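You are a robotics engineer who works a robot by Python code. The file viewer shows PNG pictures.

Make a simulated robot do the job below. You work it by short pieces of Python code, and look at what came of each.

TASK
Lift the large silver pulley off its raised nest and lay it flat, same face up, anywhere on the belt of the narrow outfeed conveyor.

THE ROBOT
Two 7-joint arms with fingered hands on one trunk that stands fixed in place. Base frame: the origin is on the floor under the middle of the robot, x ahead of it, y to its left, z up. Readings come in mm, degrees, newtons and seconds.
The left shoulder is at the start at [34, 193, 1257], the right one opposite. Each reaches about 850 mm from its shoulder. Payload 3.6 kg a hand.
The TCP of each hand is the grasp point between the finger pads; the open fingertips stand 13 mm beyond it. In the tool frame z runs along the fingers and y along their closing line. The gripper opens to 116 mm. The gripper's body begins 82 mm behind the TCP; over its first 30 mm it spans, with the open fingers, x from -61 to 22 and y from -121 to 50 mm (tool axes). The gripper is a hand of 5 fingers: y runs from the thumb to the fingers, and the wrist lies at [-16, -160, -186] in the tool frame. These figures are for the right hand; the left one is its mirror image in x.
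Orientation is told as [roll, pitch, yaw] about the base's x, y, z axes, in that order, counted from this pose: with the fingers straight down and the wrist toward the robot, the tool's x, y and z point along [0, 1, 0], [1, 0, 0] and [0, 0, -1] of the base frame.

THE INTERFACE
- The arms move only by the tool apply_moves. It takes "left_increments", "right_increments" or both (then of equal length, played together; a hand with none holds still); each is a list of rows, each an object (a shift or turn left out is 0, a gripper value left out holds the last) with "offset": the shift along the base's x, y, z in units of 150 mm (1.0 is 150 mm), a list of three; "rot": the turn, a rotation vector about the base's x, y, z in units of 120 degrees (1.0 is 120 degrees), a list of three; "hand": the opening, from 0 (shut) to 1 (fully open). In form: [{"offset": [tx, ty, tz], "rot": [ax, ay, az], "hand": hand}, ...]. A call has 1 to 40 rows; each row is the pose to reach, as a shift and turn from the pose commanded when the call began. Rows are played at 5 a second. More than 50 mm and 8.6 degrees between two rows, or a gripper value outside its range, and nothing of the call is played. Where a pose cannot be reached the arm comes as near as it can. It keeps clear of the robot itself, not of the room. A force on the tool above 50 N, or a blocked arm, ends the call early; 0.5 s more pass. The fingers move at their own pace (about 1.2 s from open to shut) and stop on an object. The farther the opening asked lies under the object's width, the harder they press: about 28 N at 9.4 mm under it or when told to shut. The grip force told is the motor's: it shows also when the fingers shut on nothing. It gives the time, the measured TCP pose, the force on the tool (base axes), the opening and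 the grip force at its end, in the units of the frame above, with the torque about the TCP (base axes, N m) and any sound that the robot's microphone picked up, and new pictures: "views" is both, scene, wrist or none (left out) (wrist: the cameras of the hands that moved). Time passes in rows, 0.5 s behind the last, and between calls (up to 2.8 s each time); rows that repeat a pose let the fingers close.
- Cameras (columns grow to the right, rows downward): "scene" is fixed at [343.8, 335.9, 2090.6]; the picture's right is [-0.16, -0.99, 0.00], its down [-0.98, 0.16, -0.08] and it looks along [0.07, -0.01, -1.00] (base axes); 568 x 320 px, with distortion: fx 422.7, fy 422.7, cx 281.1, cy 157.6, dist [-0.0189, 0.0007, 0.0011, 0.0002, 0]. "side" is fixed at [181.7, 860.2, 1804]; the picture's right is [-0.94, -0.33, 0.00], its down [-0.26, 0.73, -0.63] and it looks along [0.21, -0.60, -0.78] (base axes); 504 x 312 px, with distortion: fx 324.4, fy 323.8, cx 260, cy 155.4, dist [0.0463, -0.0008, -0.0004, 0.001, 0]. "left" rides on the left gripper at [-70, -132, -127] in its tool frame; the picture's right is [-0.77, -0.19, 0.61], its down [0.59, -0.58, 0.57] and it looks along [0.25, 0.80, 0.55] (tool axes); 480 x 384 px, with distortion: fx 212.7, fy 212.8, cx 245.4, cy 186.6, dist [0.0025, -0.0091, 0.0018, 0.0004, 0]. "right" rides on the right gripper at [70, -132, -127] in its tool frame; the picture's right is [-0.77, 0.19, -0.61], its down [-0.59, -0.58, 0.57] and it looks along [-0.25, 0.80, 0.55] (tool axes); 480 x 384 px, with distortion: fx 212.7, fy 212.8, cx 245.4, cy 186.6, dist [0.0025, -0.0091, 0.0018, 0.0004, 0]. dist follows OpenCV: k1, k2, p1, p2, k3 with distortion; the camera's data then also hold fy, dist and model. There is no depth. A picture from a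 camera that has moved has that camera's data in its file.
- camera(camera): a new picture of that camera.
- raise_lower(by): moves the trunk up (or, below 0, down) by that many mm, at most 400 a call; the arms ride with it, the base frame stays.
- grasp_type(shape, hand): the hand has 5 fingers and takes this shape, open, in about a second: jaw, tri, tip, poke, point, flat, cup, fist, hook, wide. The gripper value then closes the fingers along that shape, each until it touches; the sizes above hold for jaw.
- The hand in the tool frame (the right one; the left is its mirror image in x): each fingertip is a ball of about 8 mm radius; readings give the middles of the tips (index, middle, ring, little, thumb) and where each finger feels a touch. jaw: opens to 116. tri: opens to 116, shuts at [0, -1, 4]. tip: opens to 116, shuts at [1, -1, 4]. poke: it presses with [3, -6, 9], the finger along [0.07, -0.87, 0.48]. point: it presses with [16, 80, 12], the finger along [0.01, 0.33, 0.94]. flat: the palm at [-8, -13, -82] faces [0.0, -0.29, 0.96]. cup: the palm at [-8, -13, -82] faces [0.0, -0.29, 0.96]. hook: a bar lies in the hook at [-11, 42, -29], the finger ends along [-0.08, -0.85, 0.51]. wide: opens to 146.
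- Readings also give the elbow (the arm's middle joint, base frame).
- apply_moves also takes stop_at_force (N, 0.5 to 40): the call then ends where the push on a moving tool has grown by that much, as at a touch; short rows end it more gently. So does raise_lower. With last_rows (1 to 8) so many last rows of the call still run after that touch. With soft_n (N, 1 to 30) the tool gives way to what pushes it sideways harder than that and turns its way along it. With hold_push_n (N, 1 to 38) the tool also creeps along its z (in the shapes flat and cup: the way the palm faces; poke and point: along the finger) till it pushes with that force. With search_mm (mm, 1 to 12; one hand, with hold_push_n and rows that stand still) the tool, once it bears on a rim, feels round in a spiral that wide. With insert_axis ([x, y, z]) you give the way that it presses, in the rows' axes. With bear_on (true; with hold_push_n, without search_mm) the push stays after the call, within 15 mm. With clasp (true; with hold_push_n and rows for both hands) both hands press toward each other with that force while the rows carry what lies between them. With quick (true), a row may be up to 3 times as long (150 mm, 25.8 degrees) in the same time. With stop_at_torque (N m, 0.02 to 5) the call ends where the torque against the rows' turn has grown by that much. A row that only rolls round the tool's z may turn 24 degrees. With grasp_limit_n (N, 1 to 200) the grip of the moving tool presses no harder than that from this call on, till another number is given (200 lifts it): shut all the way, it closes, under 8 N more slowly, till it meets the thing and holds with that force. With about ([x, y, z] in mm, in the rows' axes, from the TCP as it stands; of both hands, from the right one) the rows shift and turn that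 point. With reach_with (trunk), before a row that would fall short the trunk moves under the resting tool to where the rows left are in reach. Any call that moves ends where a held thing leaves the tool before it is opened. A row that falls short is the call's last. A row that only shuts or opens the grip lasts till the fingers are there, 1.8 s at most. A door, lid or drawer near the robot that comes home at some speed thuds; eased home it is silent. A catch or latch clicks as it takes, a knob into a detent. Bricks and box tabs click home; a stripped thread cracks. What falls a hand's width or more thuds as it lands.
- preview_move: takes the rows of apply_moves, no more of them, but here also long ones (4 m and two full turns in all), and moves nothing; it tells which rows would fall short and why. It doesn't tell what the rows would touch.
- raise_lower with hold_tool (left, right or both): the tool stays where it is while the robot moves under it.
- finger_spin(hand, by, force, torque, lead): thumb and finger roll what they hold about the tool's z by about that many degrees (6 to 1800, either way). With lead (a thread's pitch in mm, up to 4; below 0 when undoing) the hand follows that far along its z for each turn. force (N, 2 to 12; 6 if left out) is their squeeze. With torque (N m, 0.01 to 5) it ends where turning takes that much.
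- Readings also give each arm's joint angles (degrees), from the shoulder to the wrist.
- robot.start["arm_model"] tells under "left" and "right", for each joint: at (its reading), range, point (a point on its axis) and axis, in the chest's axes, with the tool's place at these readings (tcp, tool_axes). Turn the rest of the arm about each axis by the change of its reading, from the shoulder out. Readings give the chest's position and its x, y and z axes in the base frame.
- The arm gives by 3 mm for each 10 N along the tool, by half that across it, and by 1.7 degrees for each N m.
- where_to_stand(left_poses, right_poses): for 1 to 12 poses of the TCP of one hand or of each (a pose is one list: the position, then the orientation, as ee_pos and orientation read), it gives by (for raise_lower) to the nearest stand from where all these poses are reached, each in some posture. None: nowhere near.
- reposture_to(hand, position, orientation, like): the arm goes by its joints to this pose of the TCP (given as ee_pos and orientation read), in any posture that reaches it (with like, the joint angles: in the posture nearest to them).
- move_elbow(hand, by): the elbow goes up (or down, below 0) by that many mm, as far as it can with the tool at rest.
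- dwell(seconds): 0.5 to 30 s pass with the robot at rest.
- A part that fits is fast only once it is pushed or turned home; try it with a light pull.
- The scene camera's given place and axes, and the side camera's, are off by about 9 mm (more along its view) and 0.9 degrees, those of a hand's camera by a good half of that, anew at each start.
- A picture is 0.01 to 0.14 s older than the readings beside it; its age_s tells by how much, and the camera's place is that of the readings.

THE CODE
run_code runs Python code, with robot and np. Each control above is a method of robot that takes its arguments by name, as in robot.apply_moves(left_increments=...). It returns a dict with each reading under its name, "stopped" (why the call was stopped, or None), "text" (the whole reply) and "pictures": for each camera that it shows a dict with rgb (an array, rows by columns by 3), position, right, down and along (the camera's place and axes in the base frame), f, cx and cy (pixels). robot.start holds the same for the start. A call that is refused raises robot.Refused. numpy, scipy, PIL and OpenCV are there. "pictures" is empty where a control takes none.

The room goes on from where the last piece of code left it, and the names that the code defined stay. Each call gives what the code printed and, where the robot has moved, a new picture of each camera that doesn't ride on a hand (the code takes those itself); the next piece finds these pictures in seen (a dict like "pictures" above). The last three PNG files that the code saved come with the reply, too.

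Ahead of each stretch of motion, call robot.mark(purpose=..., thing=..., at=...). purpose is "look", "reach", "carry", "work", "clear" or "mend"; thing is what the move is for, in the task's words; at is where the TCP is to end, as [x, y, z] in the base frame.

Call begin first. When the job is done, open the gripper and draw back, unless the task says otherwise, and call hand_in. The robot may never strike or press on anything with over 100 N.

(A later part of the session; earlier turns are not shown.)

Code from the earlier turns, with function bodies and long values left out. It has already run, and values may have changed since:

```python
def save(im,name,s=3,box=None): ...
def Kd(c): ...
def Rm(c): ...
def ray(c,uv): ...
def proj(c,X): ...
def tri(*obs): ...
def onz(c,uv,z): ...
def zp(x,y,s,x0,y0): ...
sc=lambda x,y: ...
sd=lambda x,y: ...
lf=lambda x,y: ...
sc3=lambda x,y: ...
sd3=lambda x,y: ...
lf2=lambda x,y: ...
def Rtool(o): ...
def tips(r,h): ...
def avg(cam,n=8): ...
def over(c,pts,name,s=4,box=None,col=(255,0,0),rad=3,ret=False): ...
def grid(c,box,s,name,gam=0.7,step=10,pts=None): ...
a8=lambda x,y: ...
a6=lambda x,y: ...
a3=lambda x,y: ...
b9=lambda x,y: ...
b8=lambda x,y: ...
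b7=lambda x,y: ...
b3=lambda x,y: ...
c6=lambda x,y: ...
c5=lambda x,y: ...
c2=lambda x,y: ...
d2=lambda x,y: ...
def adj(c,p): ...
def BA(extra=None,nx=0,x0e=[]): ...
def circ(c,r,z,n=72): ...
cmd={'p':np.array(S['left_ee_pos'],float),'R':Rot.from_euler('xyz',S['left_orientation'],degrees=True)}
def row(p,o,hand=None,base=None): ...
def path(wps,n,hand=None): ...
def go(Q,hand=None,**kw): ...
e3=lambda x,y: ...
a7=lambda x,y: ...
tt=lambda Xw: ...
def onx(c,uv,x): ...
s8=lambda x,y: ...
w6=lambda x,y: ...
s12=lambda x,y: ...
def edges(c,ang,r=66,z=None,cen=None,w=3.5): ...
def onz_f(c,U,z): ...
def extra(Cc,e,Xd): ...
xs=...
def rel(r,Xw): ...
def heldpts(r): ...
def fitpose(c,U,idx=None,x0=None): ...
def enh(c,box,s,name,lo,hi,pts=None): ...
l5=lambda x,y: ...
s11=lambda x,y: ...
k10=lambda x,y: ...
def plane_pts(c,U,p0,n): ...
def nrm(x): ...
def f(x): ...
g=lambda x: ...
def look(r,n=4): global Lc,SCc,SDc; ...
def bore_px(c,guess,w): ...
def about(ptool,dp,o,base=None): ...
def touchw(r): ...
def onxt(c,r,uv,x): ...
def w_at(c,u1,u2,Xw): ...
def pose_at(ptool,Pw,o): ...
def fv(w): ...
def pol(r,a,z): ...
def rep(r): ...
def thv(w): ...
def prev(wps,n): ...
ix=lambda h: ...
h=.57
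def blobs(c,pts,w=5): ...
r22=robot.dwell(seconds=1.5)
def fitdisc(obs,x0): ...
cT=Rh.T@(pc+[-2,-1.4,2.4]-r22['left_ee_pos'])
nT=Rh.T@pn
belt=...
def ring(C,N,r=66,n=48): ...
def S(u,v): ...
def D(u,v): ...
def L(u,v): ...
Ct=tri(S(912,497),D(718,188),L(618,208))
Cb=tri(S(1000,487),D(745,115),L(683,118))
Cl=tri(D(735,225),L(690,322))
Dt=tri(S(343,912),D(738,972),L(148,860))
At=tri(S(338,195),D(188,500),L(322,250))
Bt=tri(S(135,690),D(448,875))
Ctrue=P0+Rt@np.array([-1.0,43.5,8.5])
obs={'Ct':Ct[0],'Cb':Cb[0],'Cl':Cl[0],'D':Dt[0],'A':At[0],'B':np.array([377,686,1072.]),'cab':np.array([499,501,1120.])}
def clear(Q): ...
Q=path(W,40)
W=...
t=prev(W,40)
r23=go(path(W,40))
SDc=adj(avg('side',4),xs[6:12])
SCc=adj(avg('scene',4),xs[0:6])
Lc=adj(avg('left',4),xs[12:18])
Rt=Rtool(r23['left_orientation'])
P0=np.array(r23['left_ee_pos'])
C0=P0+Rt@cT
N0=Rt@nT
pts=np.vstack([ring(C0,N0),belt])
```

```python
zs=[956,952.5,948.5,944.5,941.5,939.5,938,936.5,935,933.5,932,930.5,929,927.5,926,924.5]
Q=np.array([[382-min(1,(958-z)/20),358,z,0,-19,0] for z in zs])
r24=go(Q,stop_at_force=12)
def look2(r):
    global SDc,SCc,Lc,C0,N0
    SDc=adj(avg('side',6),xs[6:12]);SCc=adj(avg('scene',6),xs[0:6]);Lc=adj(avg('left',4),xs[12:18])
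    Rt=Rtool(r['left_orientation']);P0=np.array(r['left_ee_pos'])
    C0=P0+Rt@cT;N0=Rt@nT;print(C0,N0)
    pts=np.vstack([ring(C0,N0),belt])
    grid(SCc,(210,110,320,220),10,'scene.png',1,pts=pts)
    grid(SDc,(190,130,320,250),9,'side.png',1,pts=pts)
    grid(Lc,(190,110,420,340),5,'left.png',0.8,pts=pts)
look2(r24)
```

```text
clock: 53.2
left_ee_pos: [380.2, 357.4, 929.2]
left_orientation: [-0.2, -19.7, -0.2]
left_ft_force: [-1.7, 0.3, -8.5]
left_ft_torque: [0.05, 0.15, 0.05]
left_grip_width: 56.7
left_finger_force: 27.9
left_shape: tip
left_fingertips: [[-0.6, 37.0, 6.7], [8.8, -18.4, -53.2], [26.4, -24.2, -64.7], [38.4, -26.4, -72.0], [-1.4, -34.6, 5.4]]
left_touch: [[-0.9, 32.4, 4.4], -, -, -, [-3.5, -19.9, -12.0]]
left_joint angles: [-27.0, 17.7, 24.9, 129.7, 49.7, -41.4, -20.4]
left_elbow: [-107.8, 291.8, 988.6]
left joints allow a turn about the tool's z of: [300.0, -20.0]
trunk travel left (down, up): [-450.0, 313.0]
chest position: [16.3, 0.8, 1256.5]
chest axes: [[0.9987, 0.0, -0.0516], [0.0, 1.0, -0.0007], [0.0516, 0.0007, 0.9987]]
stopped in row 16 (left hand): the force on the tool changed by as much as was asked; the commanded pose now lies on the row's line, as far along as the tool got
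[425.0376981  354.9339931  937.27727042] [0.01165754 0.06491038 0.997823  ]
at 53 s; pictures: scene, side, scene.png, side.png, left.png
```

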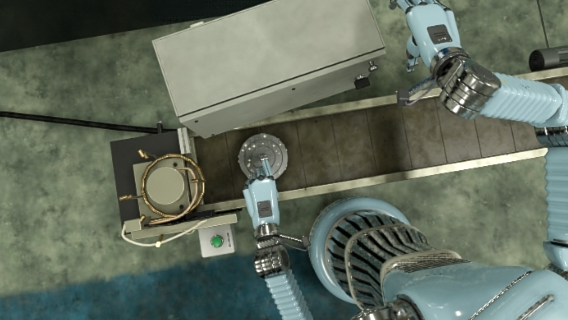

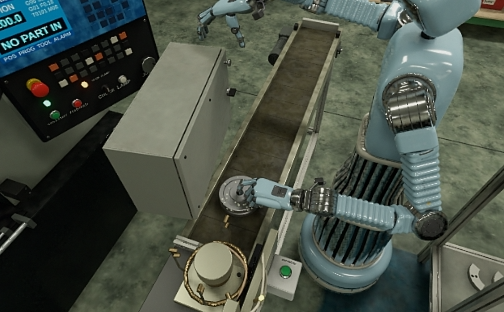

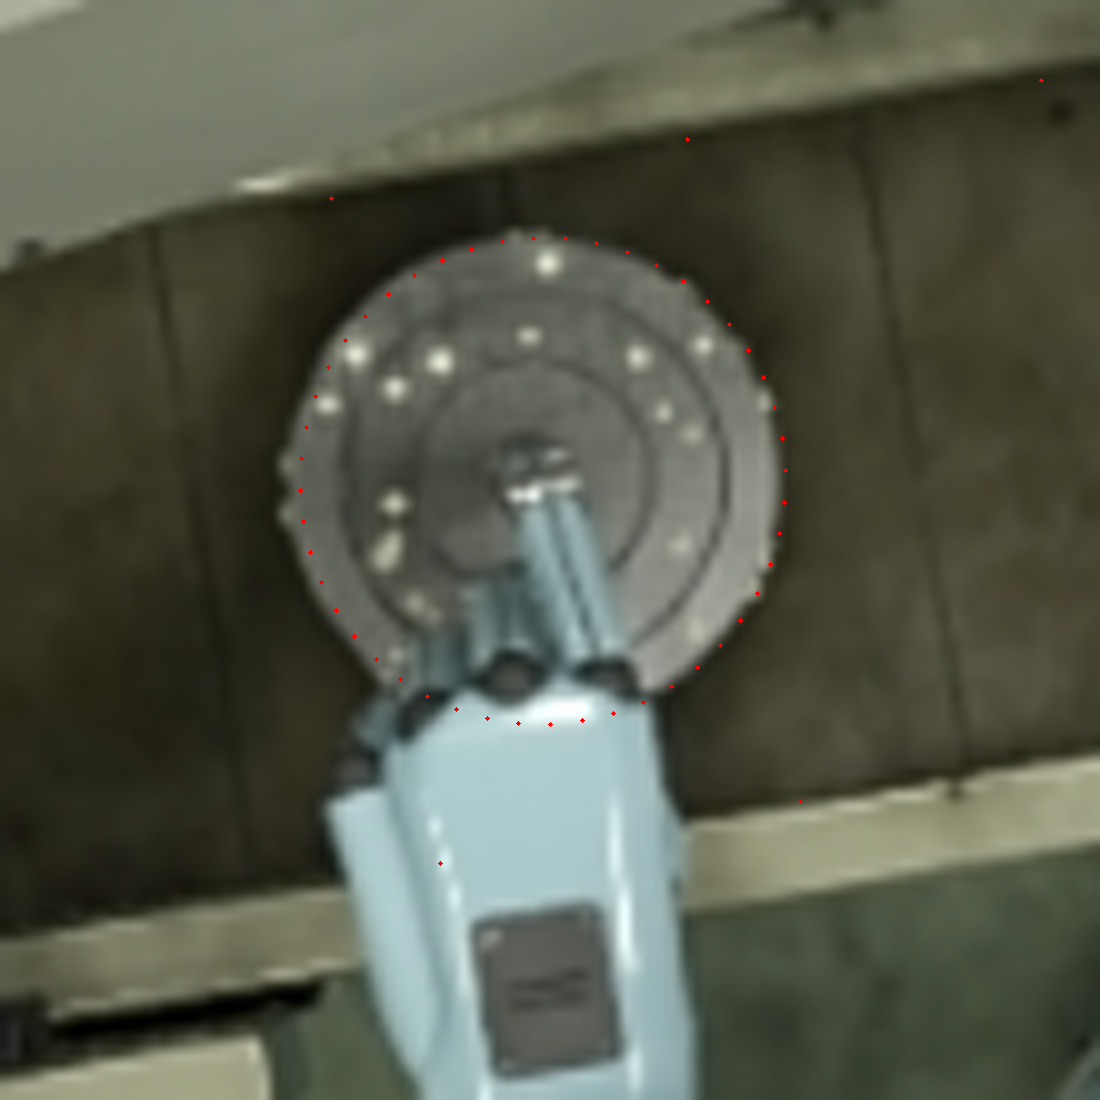

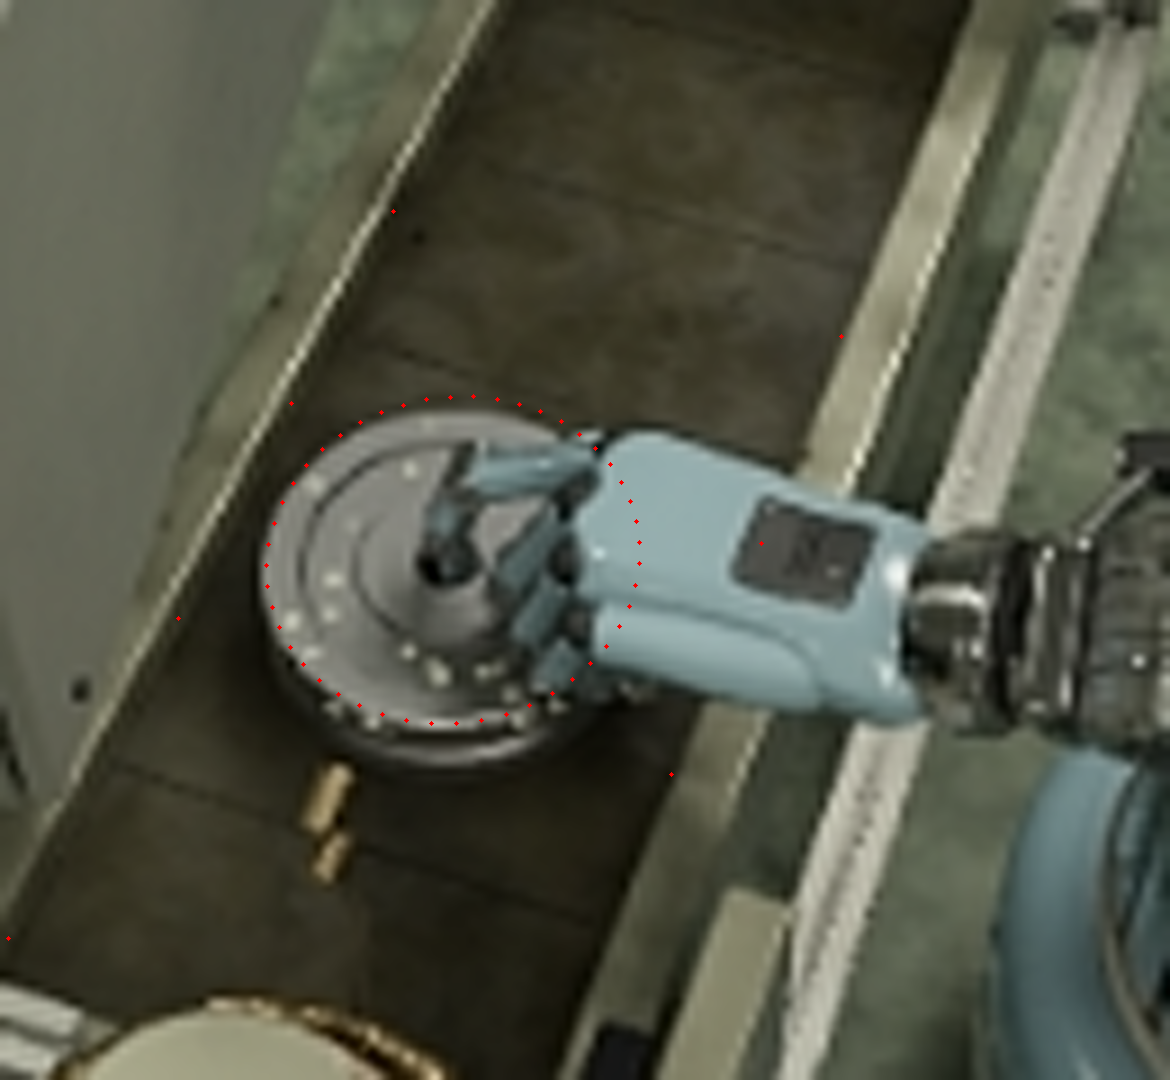

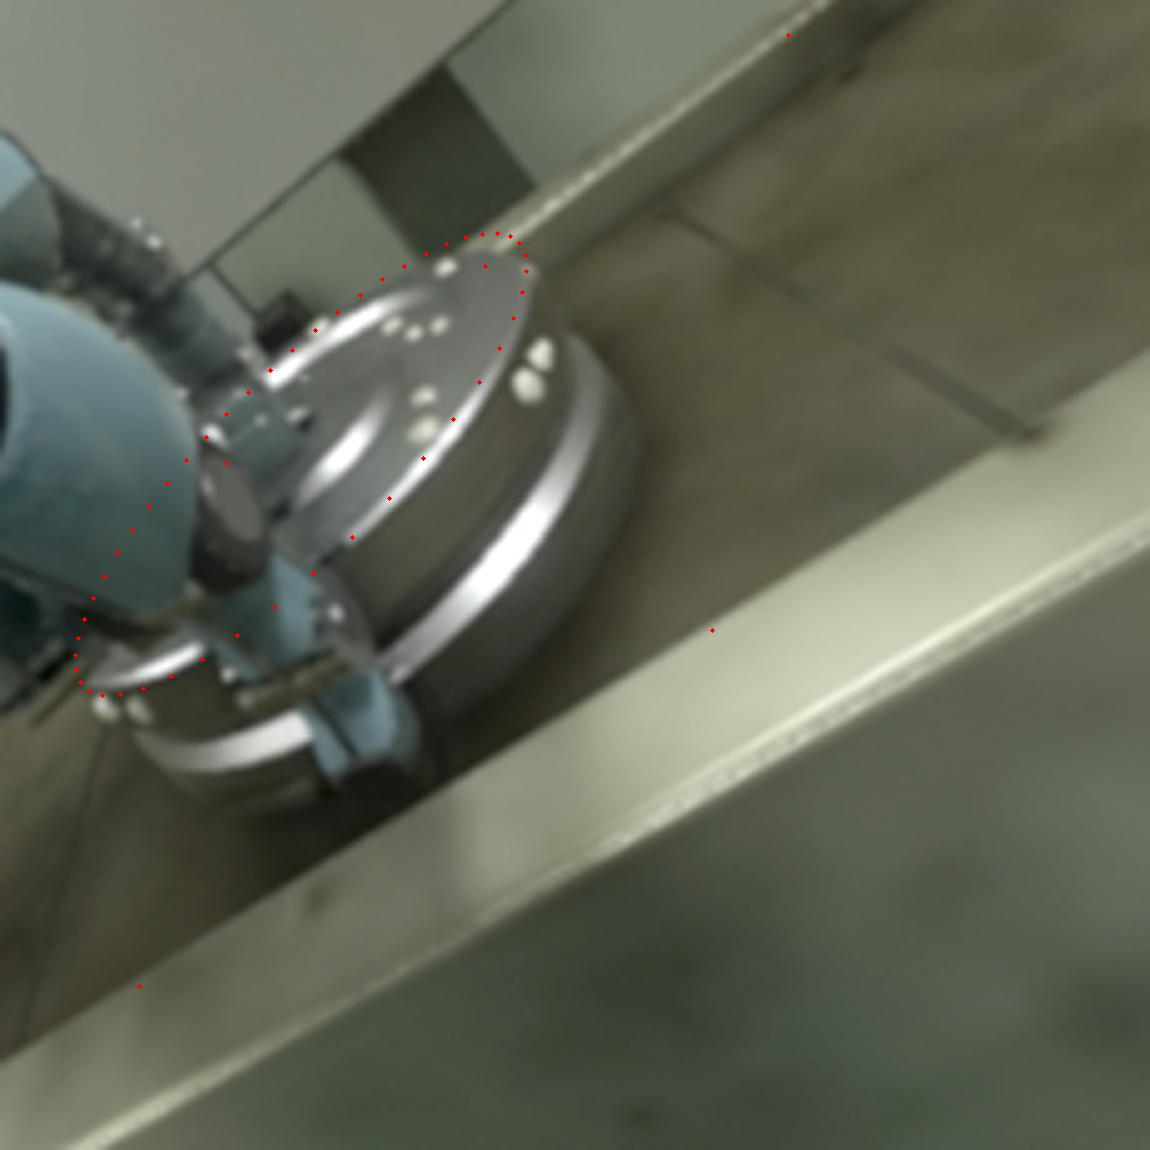

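```python
print([ (h,np.round(ix(h),1)) for h in (0.5,0.55,0.586,0.62)])
b=np.r_[cmd['p'],cmd['R'].as_euler('xyz',degrees=True)]
Q=np.array([b+[0,0,-1.5,0,0,0],b+[0,0,-2.8,0,0,0],b+[0,0,-3.5,0,0,0]])
r25=go(Q)
print(r25['left_ft_force'])
if r25['left_ft_force'][2]>-6 and not r25['stopped']:
    robot.mark(purpose='clear',thing='large silver pulley',at=[360,358,1080])
    b=np.r_[cmd['p'],cmd['R'].as_euler('xyz',degrees=True)]
    Q=np.array([b+[-0.1,0,0,0,0,0],b+[-0.4,0,0.2,0,0,0],b+[-1,0,0.5,0,0,0],b+[-2,0,0.8,0,0,0]])
    r25=go(Q,hand=[0.47,0.53,0.586,0.586])
look2(r25)
```

```text
[(0.5, array([ 0. , 37.3,  5. ])), (0.55, array([ 0. , 40.2,  5. ])), (0.586, array([ 0. , 42.3,  5. ])), (0.62, array([ 0. , 44.3,  5. ]))]
clock: 54.1
left_ee_pos: [380.2, 357.2, 929.0]
left_orientation: [-0.1, -19.7, 0.0]
left_ft_force: [-2.7, 0.6, -3.9]
left_ft_torque: [0.02, 0.11, 0.0]
left_grip_width: 56.6
left_finger_force: 27.9
left_shape: tip
left_fingertips: [[-0.6, 37.0, 6.7], [8.8, -18.4, -53.2], [26.4, -24.2, -64.7], [38.4, -26.4, -72.0], [-1.4, -34.6, 5.4]]
left_touch: [[-0.6, 33.2, 4.0], -, -, -, [-2.9, -20.1, -11.3]]
left_joint angles: [-26.9, 17.6, 24.8, 129.6, 49.3, -41.5, -20.2]
left_elbow: [-106.5, 292.7, 990.5]
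left joints allow a turn about the tool's z of: [300.0, -20.0]
trunk travel left (down, up): [-450.0, 313.0]
chest position: [15.0, 0.0, 1258.2]
chest axes: [[0.9987, 0.0004, -0.0512], [-0.0004, 1.0, -0.0006], [0.0512, 0.0006, 0.9987]]
[-2.7, 0.6, -3.9]
clock: 56.6
left_ee_pos: [378.6, 356.3, 927.2]
left_orientation: [-0.1, -19.0, 0.2]
left_ft_force: [1.4, 1.3, 0.4]
left_ft_torque: [-0.01, 0.03, 0.06]
left_grip_width: 45.8
left_finger_force: 0.0
left_shape: tip
left_fingertips: [[-0.5, 40.2, 4.4], [9.5, -20.2, -53.5], [26.4, -24.2, -64.7], [38.4, -26.4, -72.0], [0.5, -36.8, 7.4]]
left_touch: [[-3.4, 35.4, 2.5], -, -, -, [-4.2, -46.4, 12.1]]
left_joint angles: [-26.9, 17.3, 24.7, 129.9, 48.2, -42.2, -19.5]
left_elbow: [-105.2, 291.7, 991.9]
left joints allow a turn about the tool's z of: [300.0, -20.0]
trunk travel left (down, up): [-449.0, 313.0]
chest position: [15.3, -0.4, 1258.1]
chest axes: [[0.9987, -0.0004, -0.0514], [0.0004, 1.0, -0.0003], [0.0514, 0.0003, 0.9987]]
[423.55041662 354.16053004 934.72498322] [0.02336283 0.06339965 0.99771472]
at 57 s; pictures: scene, side, scene.png, side.png, left.png
```

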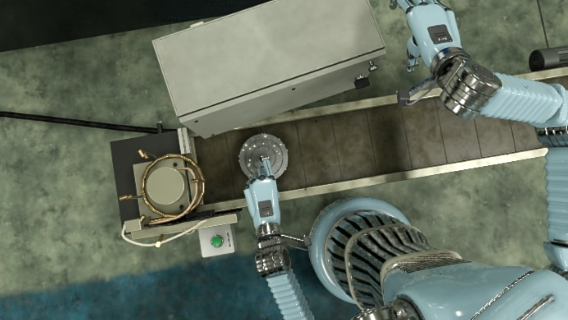

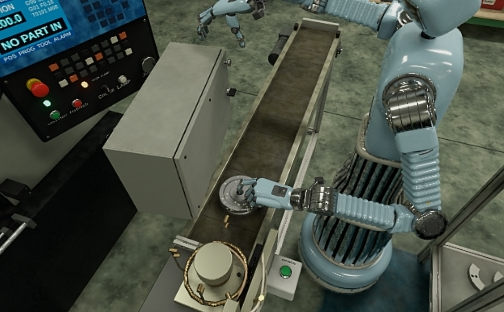

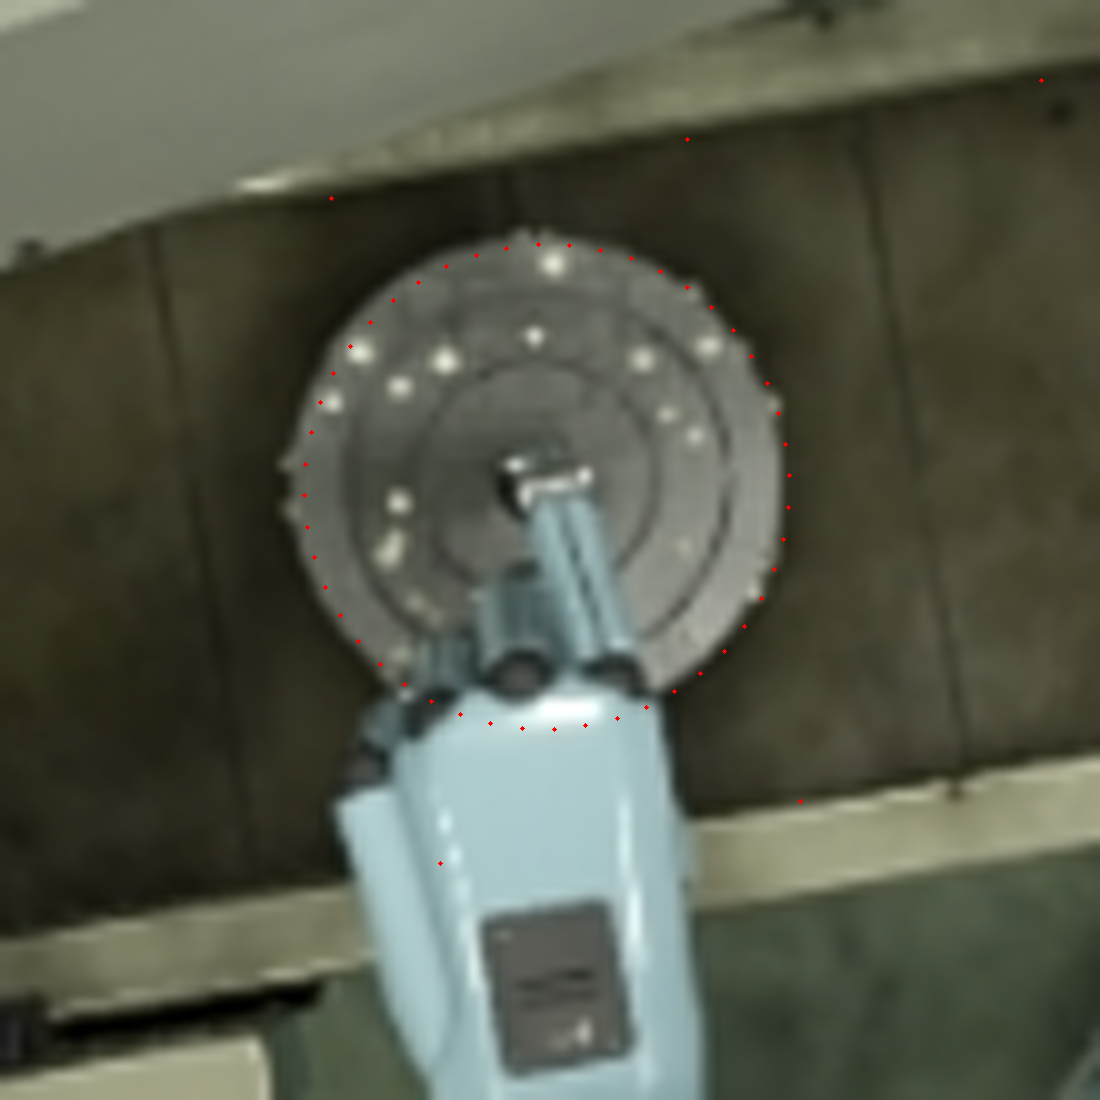

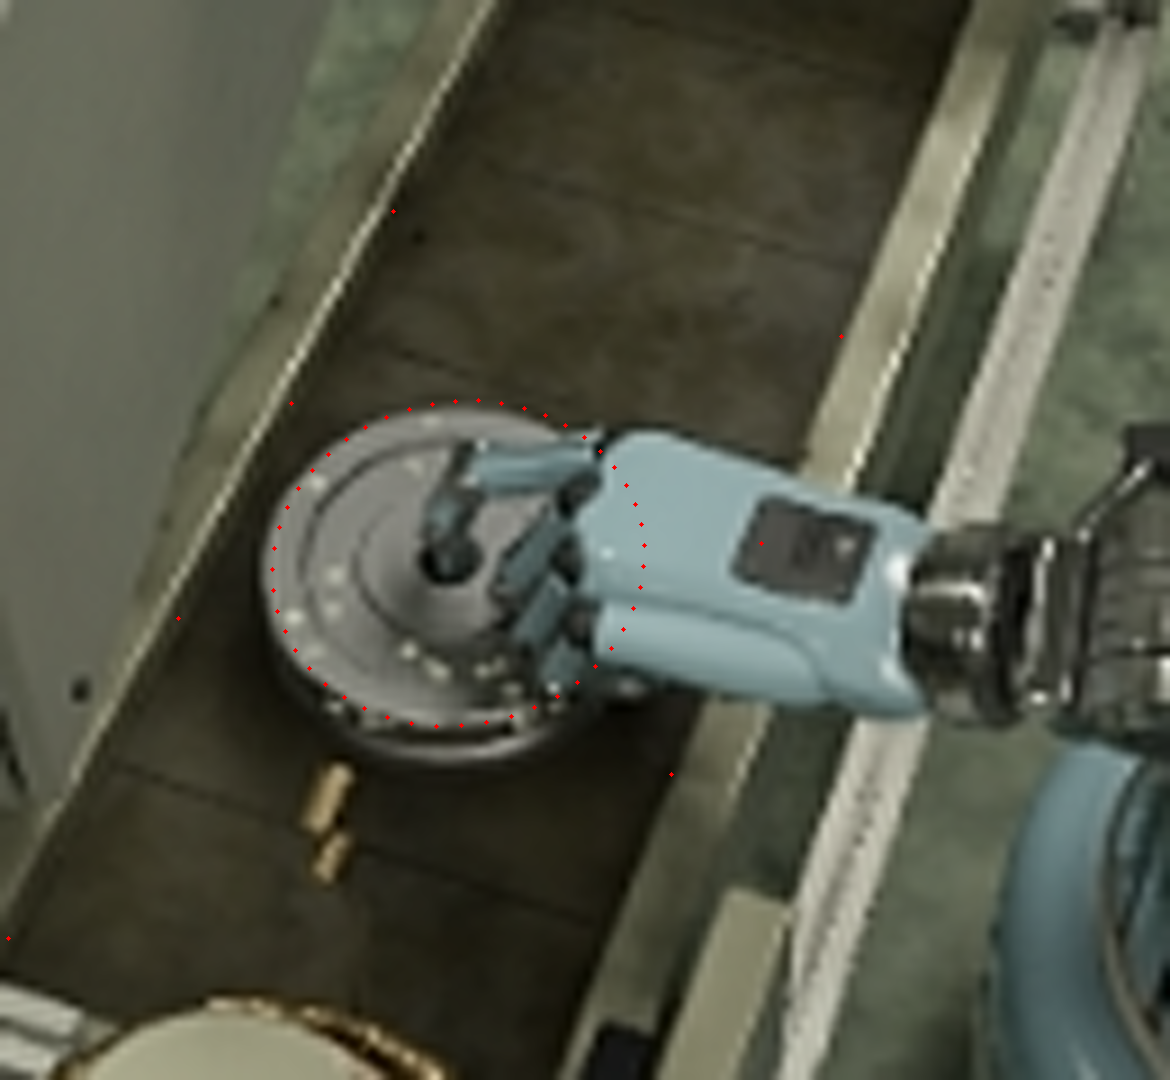

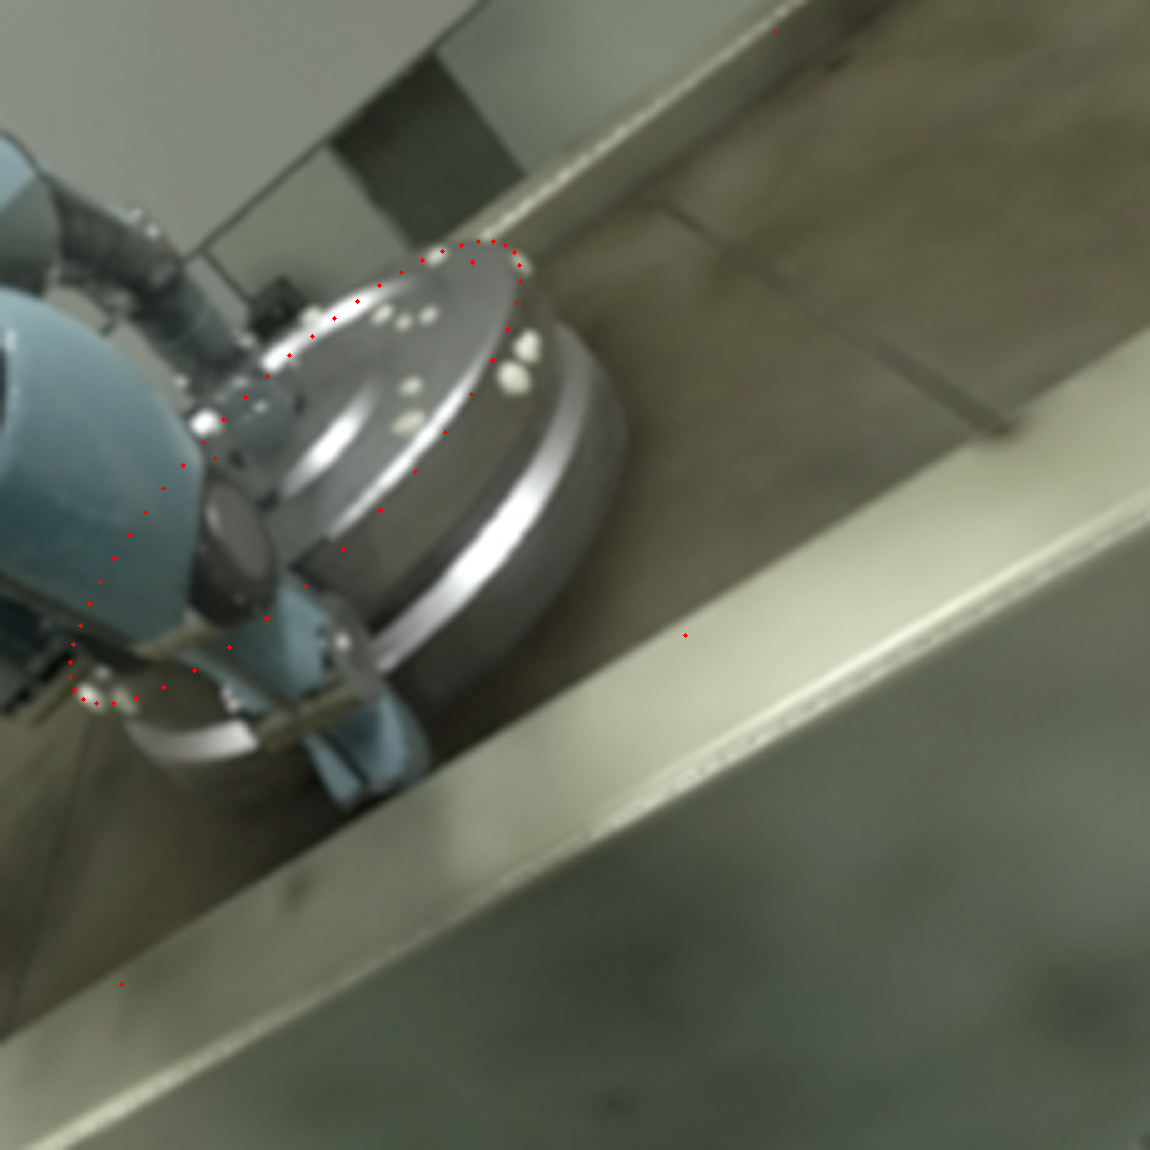

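```python
p=cmd['p'].copy();print(p)
W=[(p+[1,0.8,12],(0,-19.3,0)),(p+[1,1,40],(0,-19,0)),(p+[-8,4,100],(0,-17,0)),(p+[-30,10,165],(0,-14,0))]
n=12
t=prev(W,n);print(t);assert t.startswith('every row')
Q=path(W,n)
h=[0.586 if q[2]-p[2]<30 else min(1,0.586+(q[2]-p[2]-30)/90*0.414) for q in Q]
print(np.c_[Q,h].round(2))
robot.mark(purpose='clear',thing='large silver pulley',at=Q[-1][:3].round().tolist())
r26=go(Q,hand=h)
SDc=adj(avg('side',8),xs[6:12]);SCc=adj(avg('scene',8),xs[0:6]);Lc=adj(avg('left',6),xs[12:18])
pts=np.vstack([circ([425,357],66,936.5,48),belt])
grid(SCc,(210,110,320,220),10,'scene.png',1,pts=pts)
grid(SDc,(190,130,320,250),9,'side.png',1,pts=pts)
grid(Lc,(0,0,480,384),2.5,'left.png',0.8,pts=pts)
```

```text
[378.2 357.4 926.5]
left hand would fall short: row 10, 11, 12 (row 10: joint 1, 4 at its end (1 is at the shoulder); short by 12.0 mm and 1.0 degrees; the last pose is in reach with the trunk moved by 50.0 mm; with reach_with the robot looks for a place from which the rows are in reach)
Traceback (most recent call last):
  File "code55", line 4, in <module>
    t=prev(W,n);print(t);assert t.startswith('every row')
                                ~~~~~~~~~~~~^^^^^^^^^^^^^
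AssertionError
at 57 s; pictures: scene, side
```

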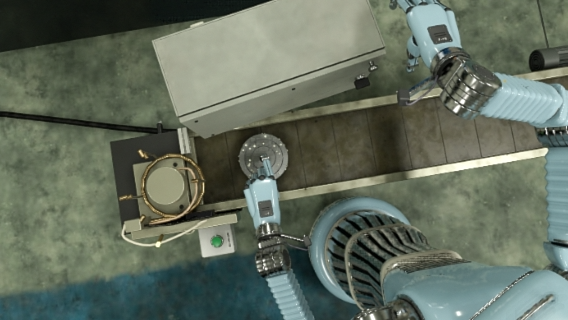

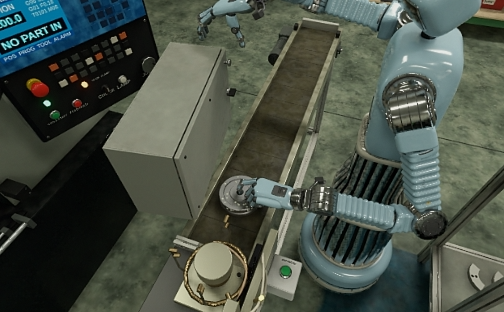

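```python
W=[(p+[1,0.8,12],(0,-19.3,0)),(p+[1,1,40],(0,-19,0)),(p+[1,4,100],(0,-17,0)),(p+[1,10,165],(0,-14,0))]
n=12
t=prev(W,n);print(t);assert t.startswith('every row')
Q=path(W,n)
h=[0.586 if q[2]-p[2]<30 else min(1,0.586+(q[2]-p[2]-30)/90*0.414) for q in Q]
print(np.c_[Q,h].round(2))
robot.mark(purpose='clear',thing='large silver pulley',at=Q[-1][:3].round().tolist())
r26=go(Q,hand=h)
SDc=adj(avg('side',8),xs[6:12]);SCc=adj(avg('scene',8),xs[0:6]);Lc=adj(avg('left',6),xs[12:18])
pts=np.vstack([circ([425,357],66,936.5,48),belt])
grid(SCc,(210,110,320,220),10,'scene.png',1,pts=pts)
grid(SDc,(190,130,320,250),9,'side.png',1,pts=pts)
grid(Lc,(0,0,480,384),3,'left.png',0.8,pts=pts)
```

```text
every row is in reach
[[ 378.52  357.64  929.29   -0.14  -19.59   -0.14    0.59]
 [ 379.19  358.18  937.5    -0.    -19.32   -0.      0.59]
 [ 379.2   358.3   950.69    0.    -19.16    0.      0.59]
 [ 379.2   358.42  967.93    0.    -18.98    0.      0.64]
 [ 379.2   359.06  987.92    0.    -18.47    0.      0.73]
 [ 379.2   360.28 1009.32    0.    -17.68    0.      0.83]
 [ 379.2   361.68 1030.67    0.    -16.84    0.      0.93]
 [ 379.2   363.23 1050.51    0.    -16.      0.      1.  ]
 [ 379.2   364.82 1067.51    0.    -15.21    0.      1.  ]
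 [ 379.2   366.18 1080.54    0.    -14.57    0.      1.  ]
 [ 379.2   367.08 1088.71    0.    -14.15    0.      1.  ]
 [ 379.2   367.4  1091.5     0.    -14.      0.      1.  ]]
clock: 60.2
left_ee_pos: [380.3, 368.7, 1091.1]
left_orientation: [0.3, -13.2, 0.3]
left_ft_force: [0.7, 0.0, -1.2]
left_ft_torque: [-0.01, 0.02, 0.01]
left_grip_width: 106.9
left_finger_force: 0.1
left_shape: tip
left_fingertips: [[0.3, 66.0, 5.2], [8.7, -20.2, -40.2], [26.6, -25.8, -51.3], [36.3, -28.7, -60.4], [-0.2, -65.9, 2.6]]
left_joint angles: [-13.5, 40.1, 43.2, 143.7, 55.7, -76.3, 10.3]
left_elbow: [-25.9, 406.9, 1038.1]
left joints allow a turn about the tool's z of: [220.0, 0.0]
trunk travel left (down, up): [-449.0, 313.0]
chest position: [15.3, 0.7, 1255.5]
chest axes: [[0.9987, 0.0, -0.0515], [0.0, 1.0, -0.0003], [0.0515, 0.0003, 0.9987]]
at 68 s; pictures: scene, side, scene.png, side.png, left.png
```

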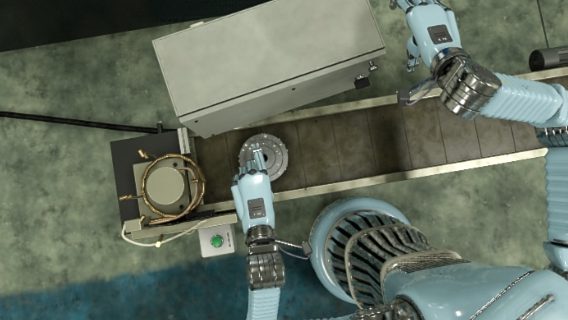

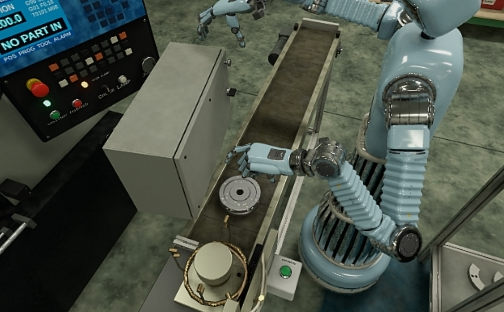

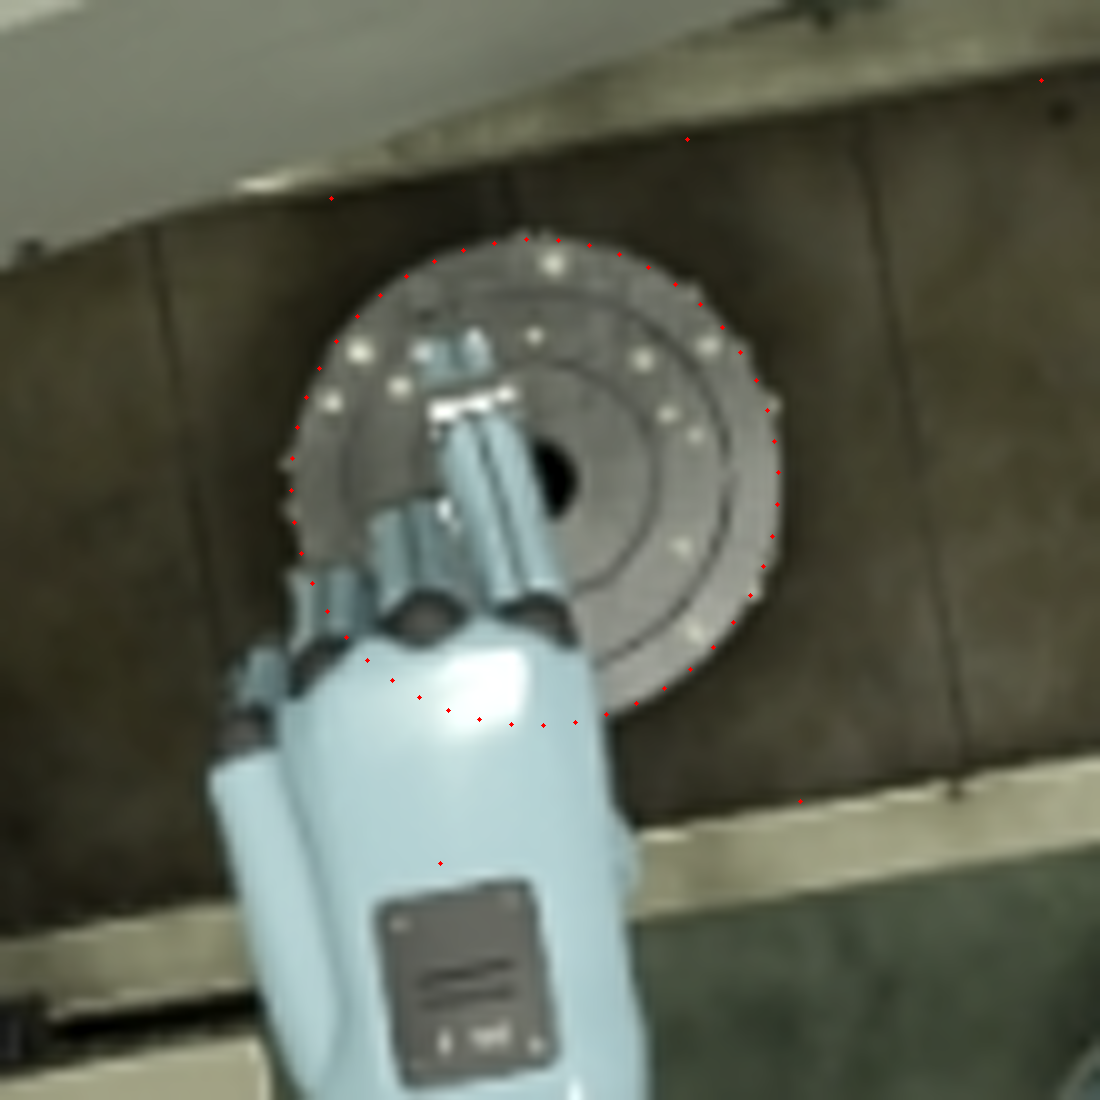

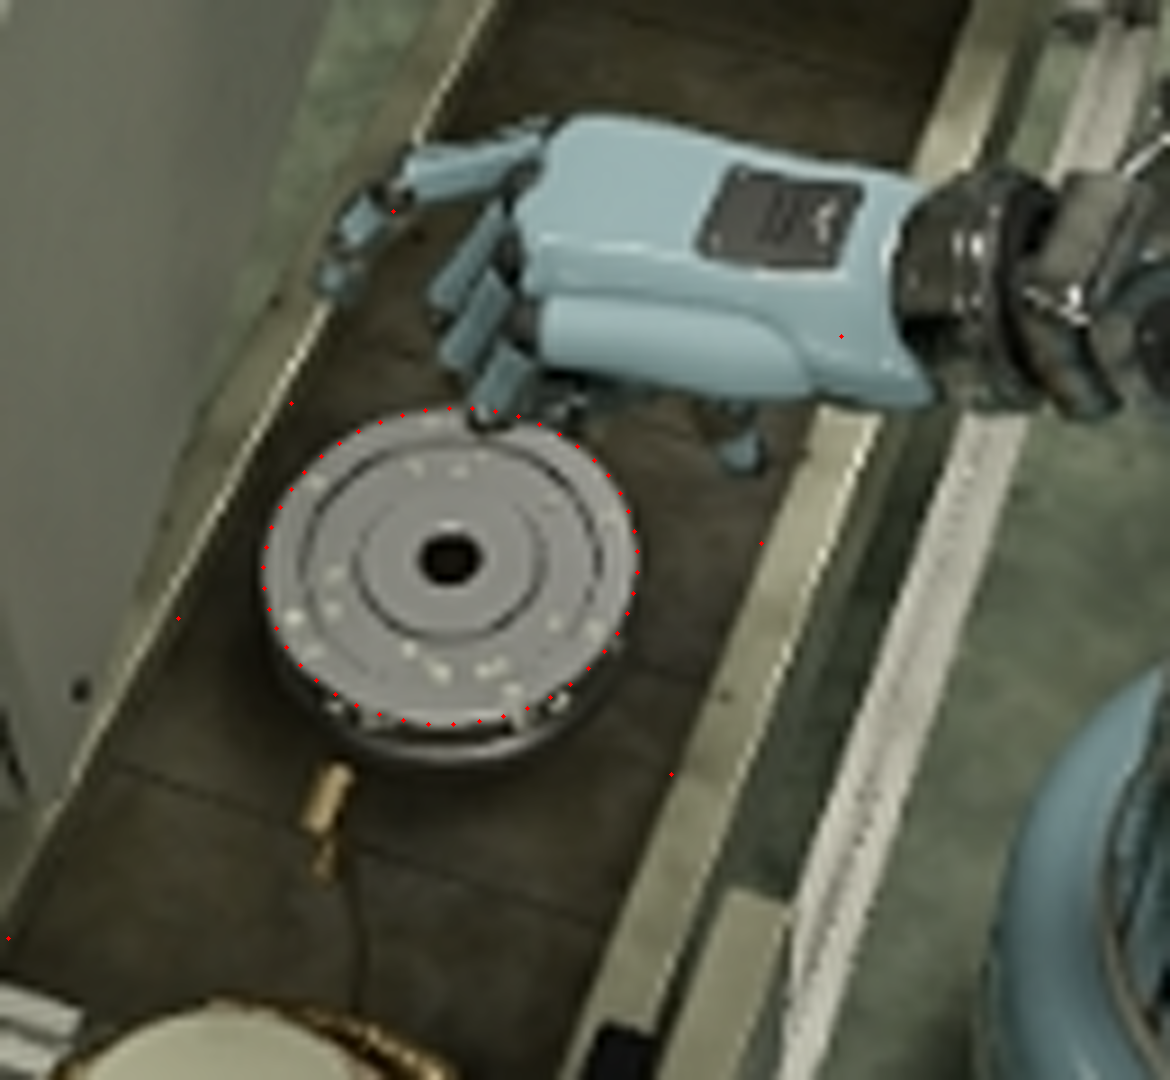

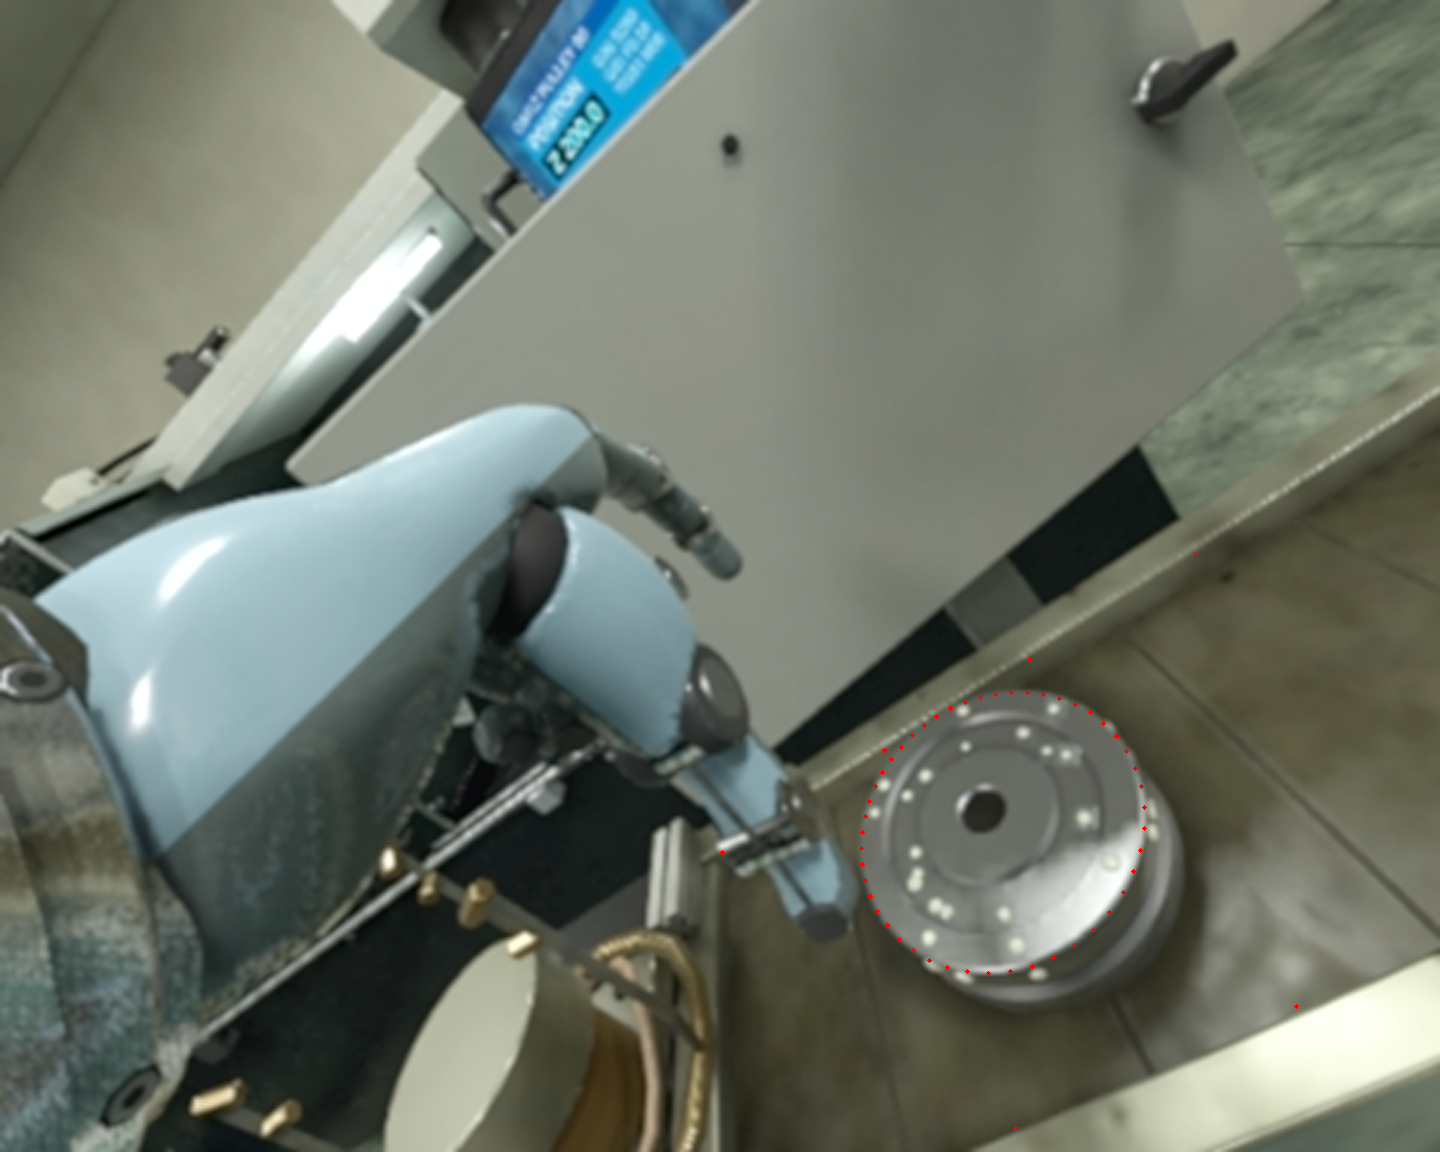

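Request:
hand_in()

```text
Handed in.
```

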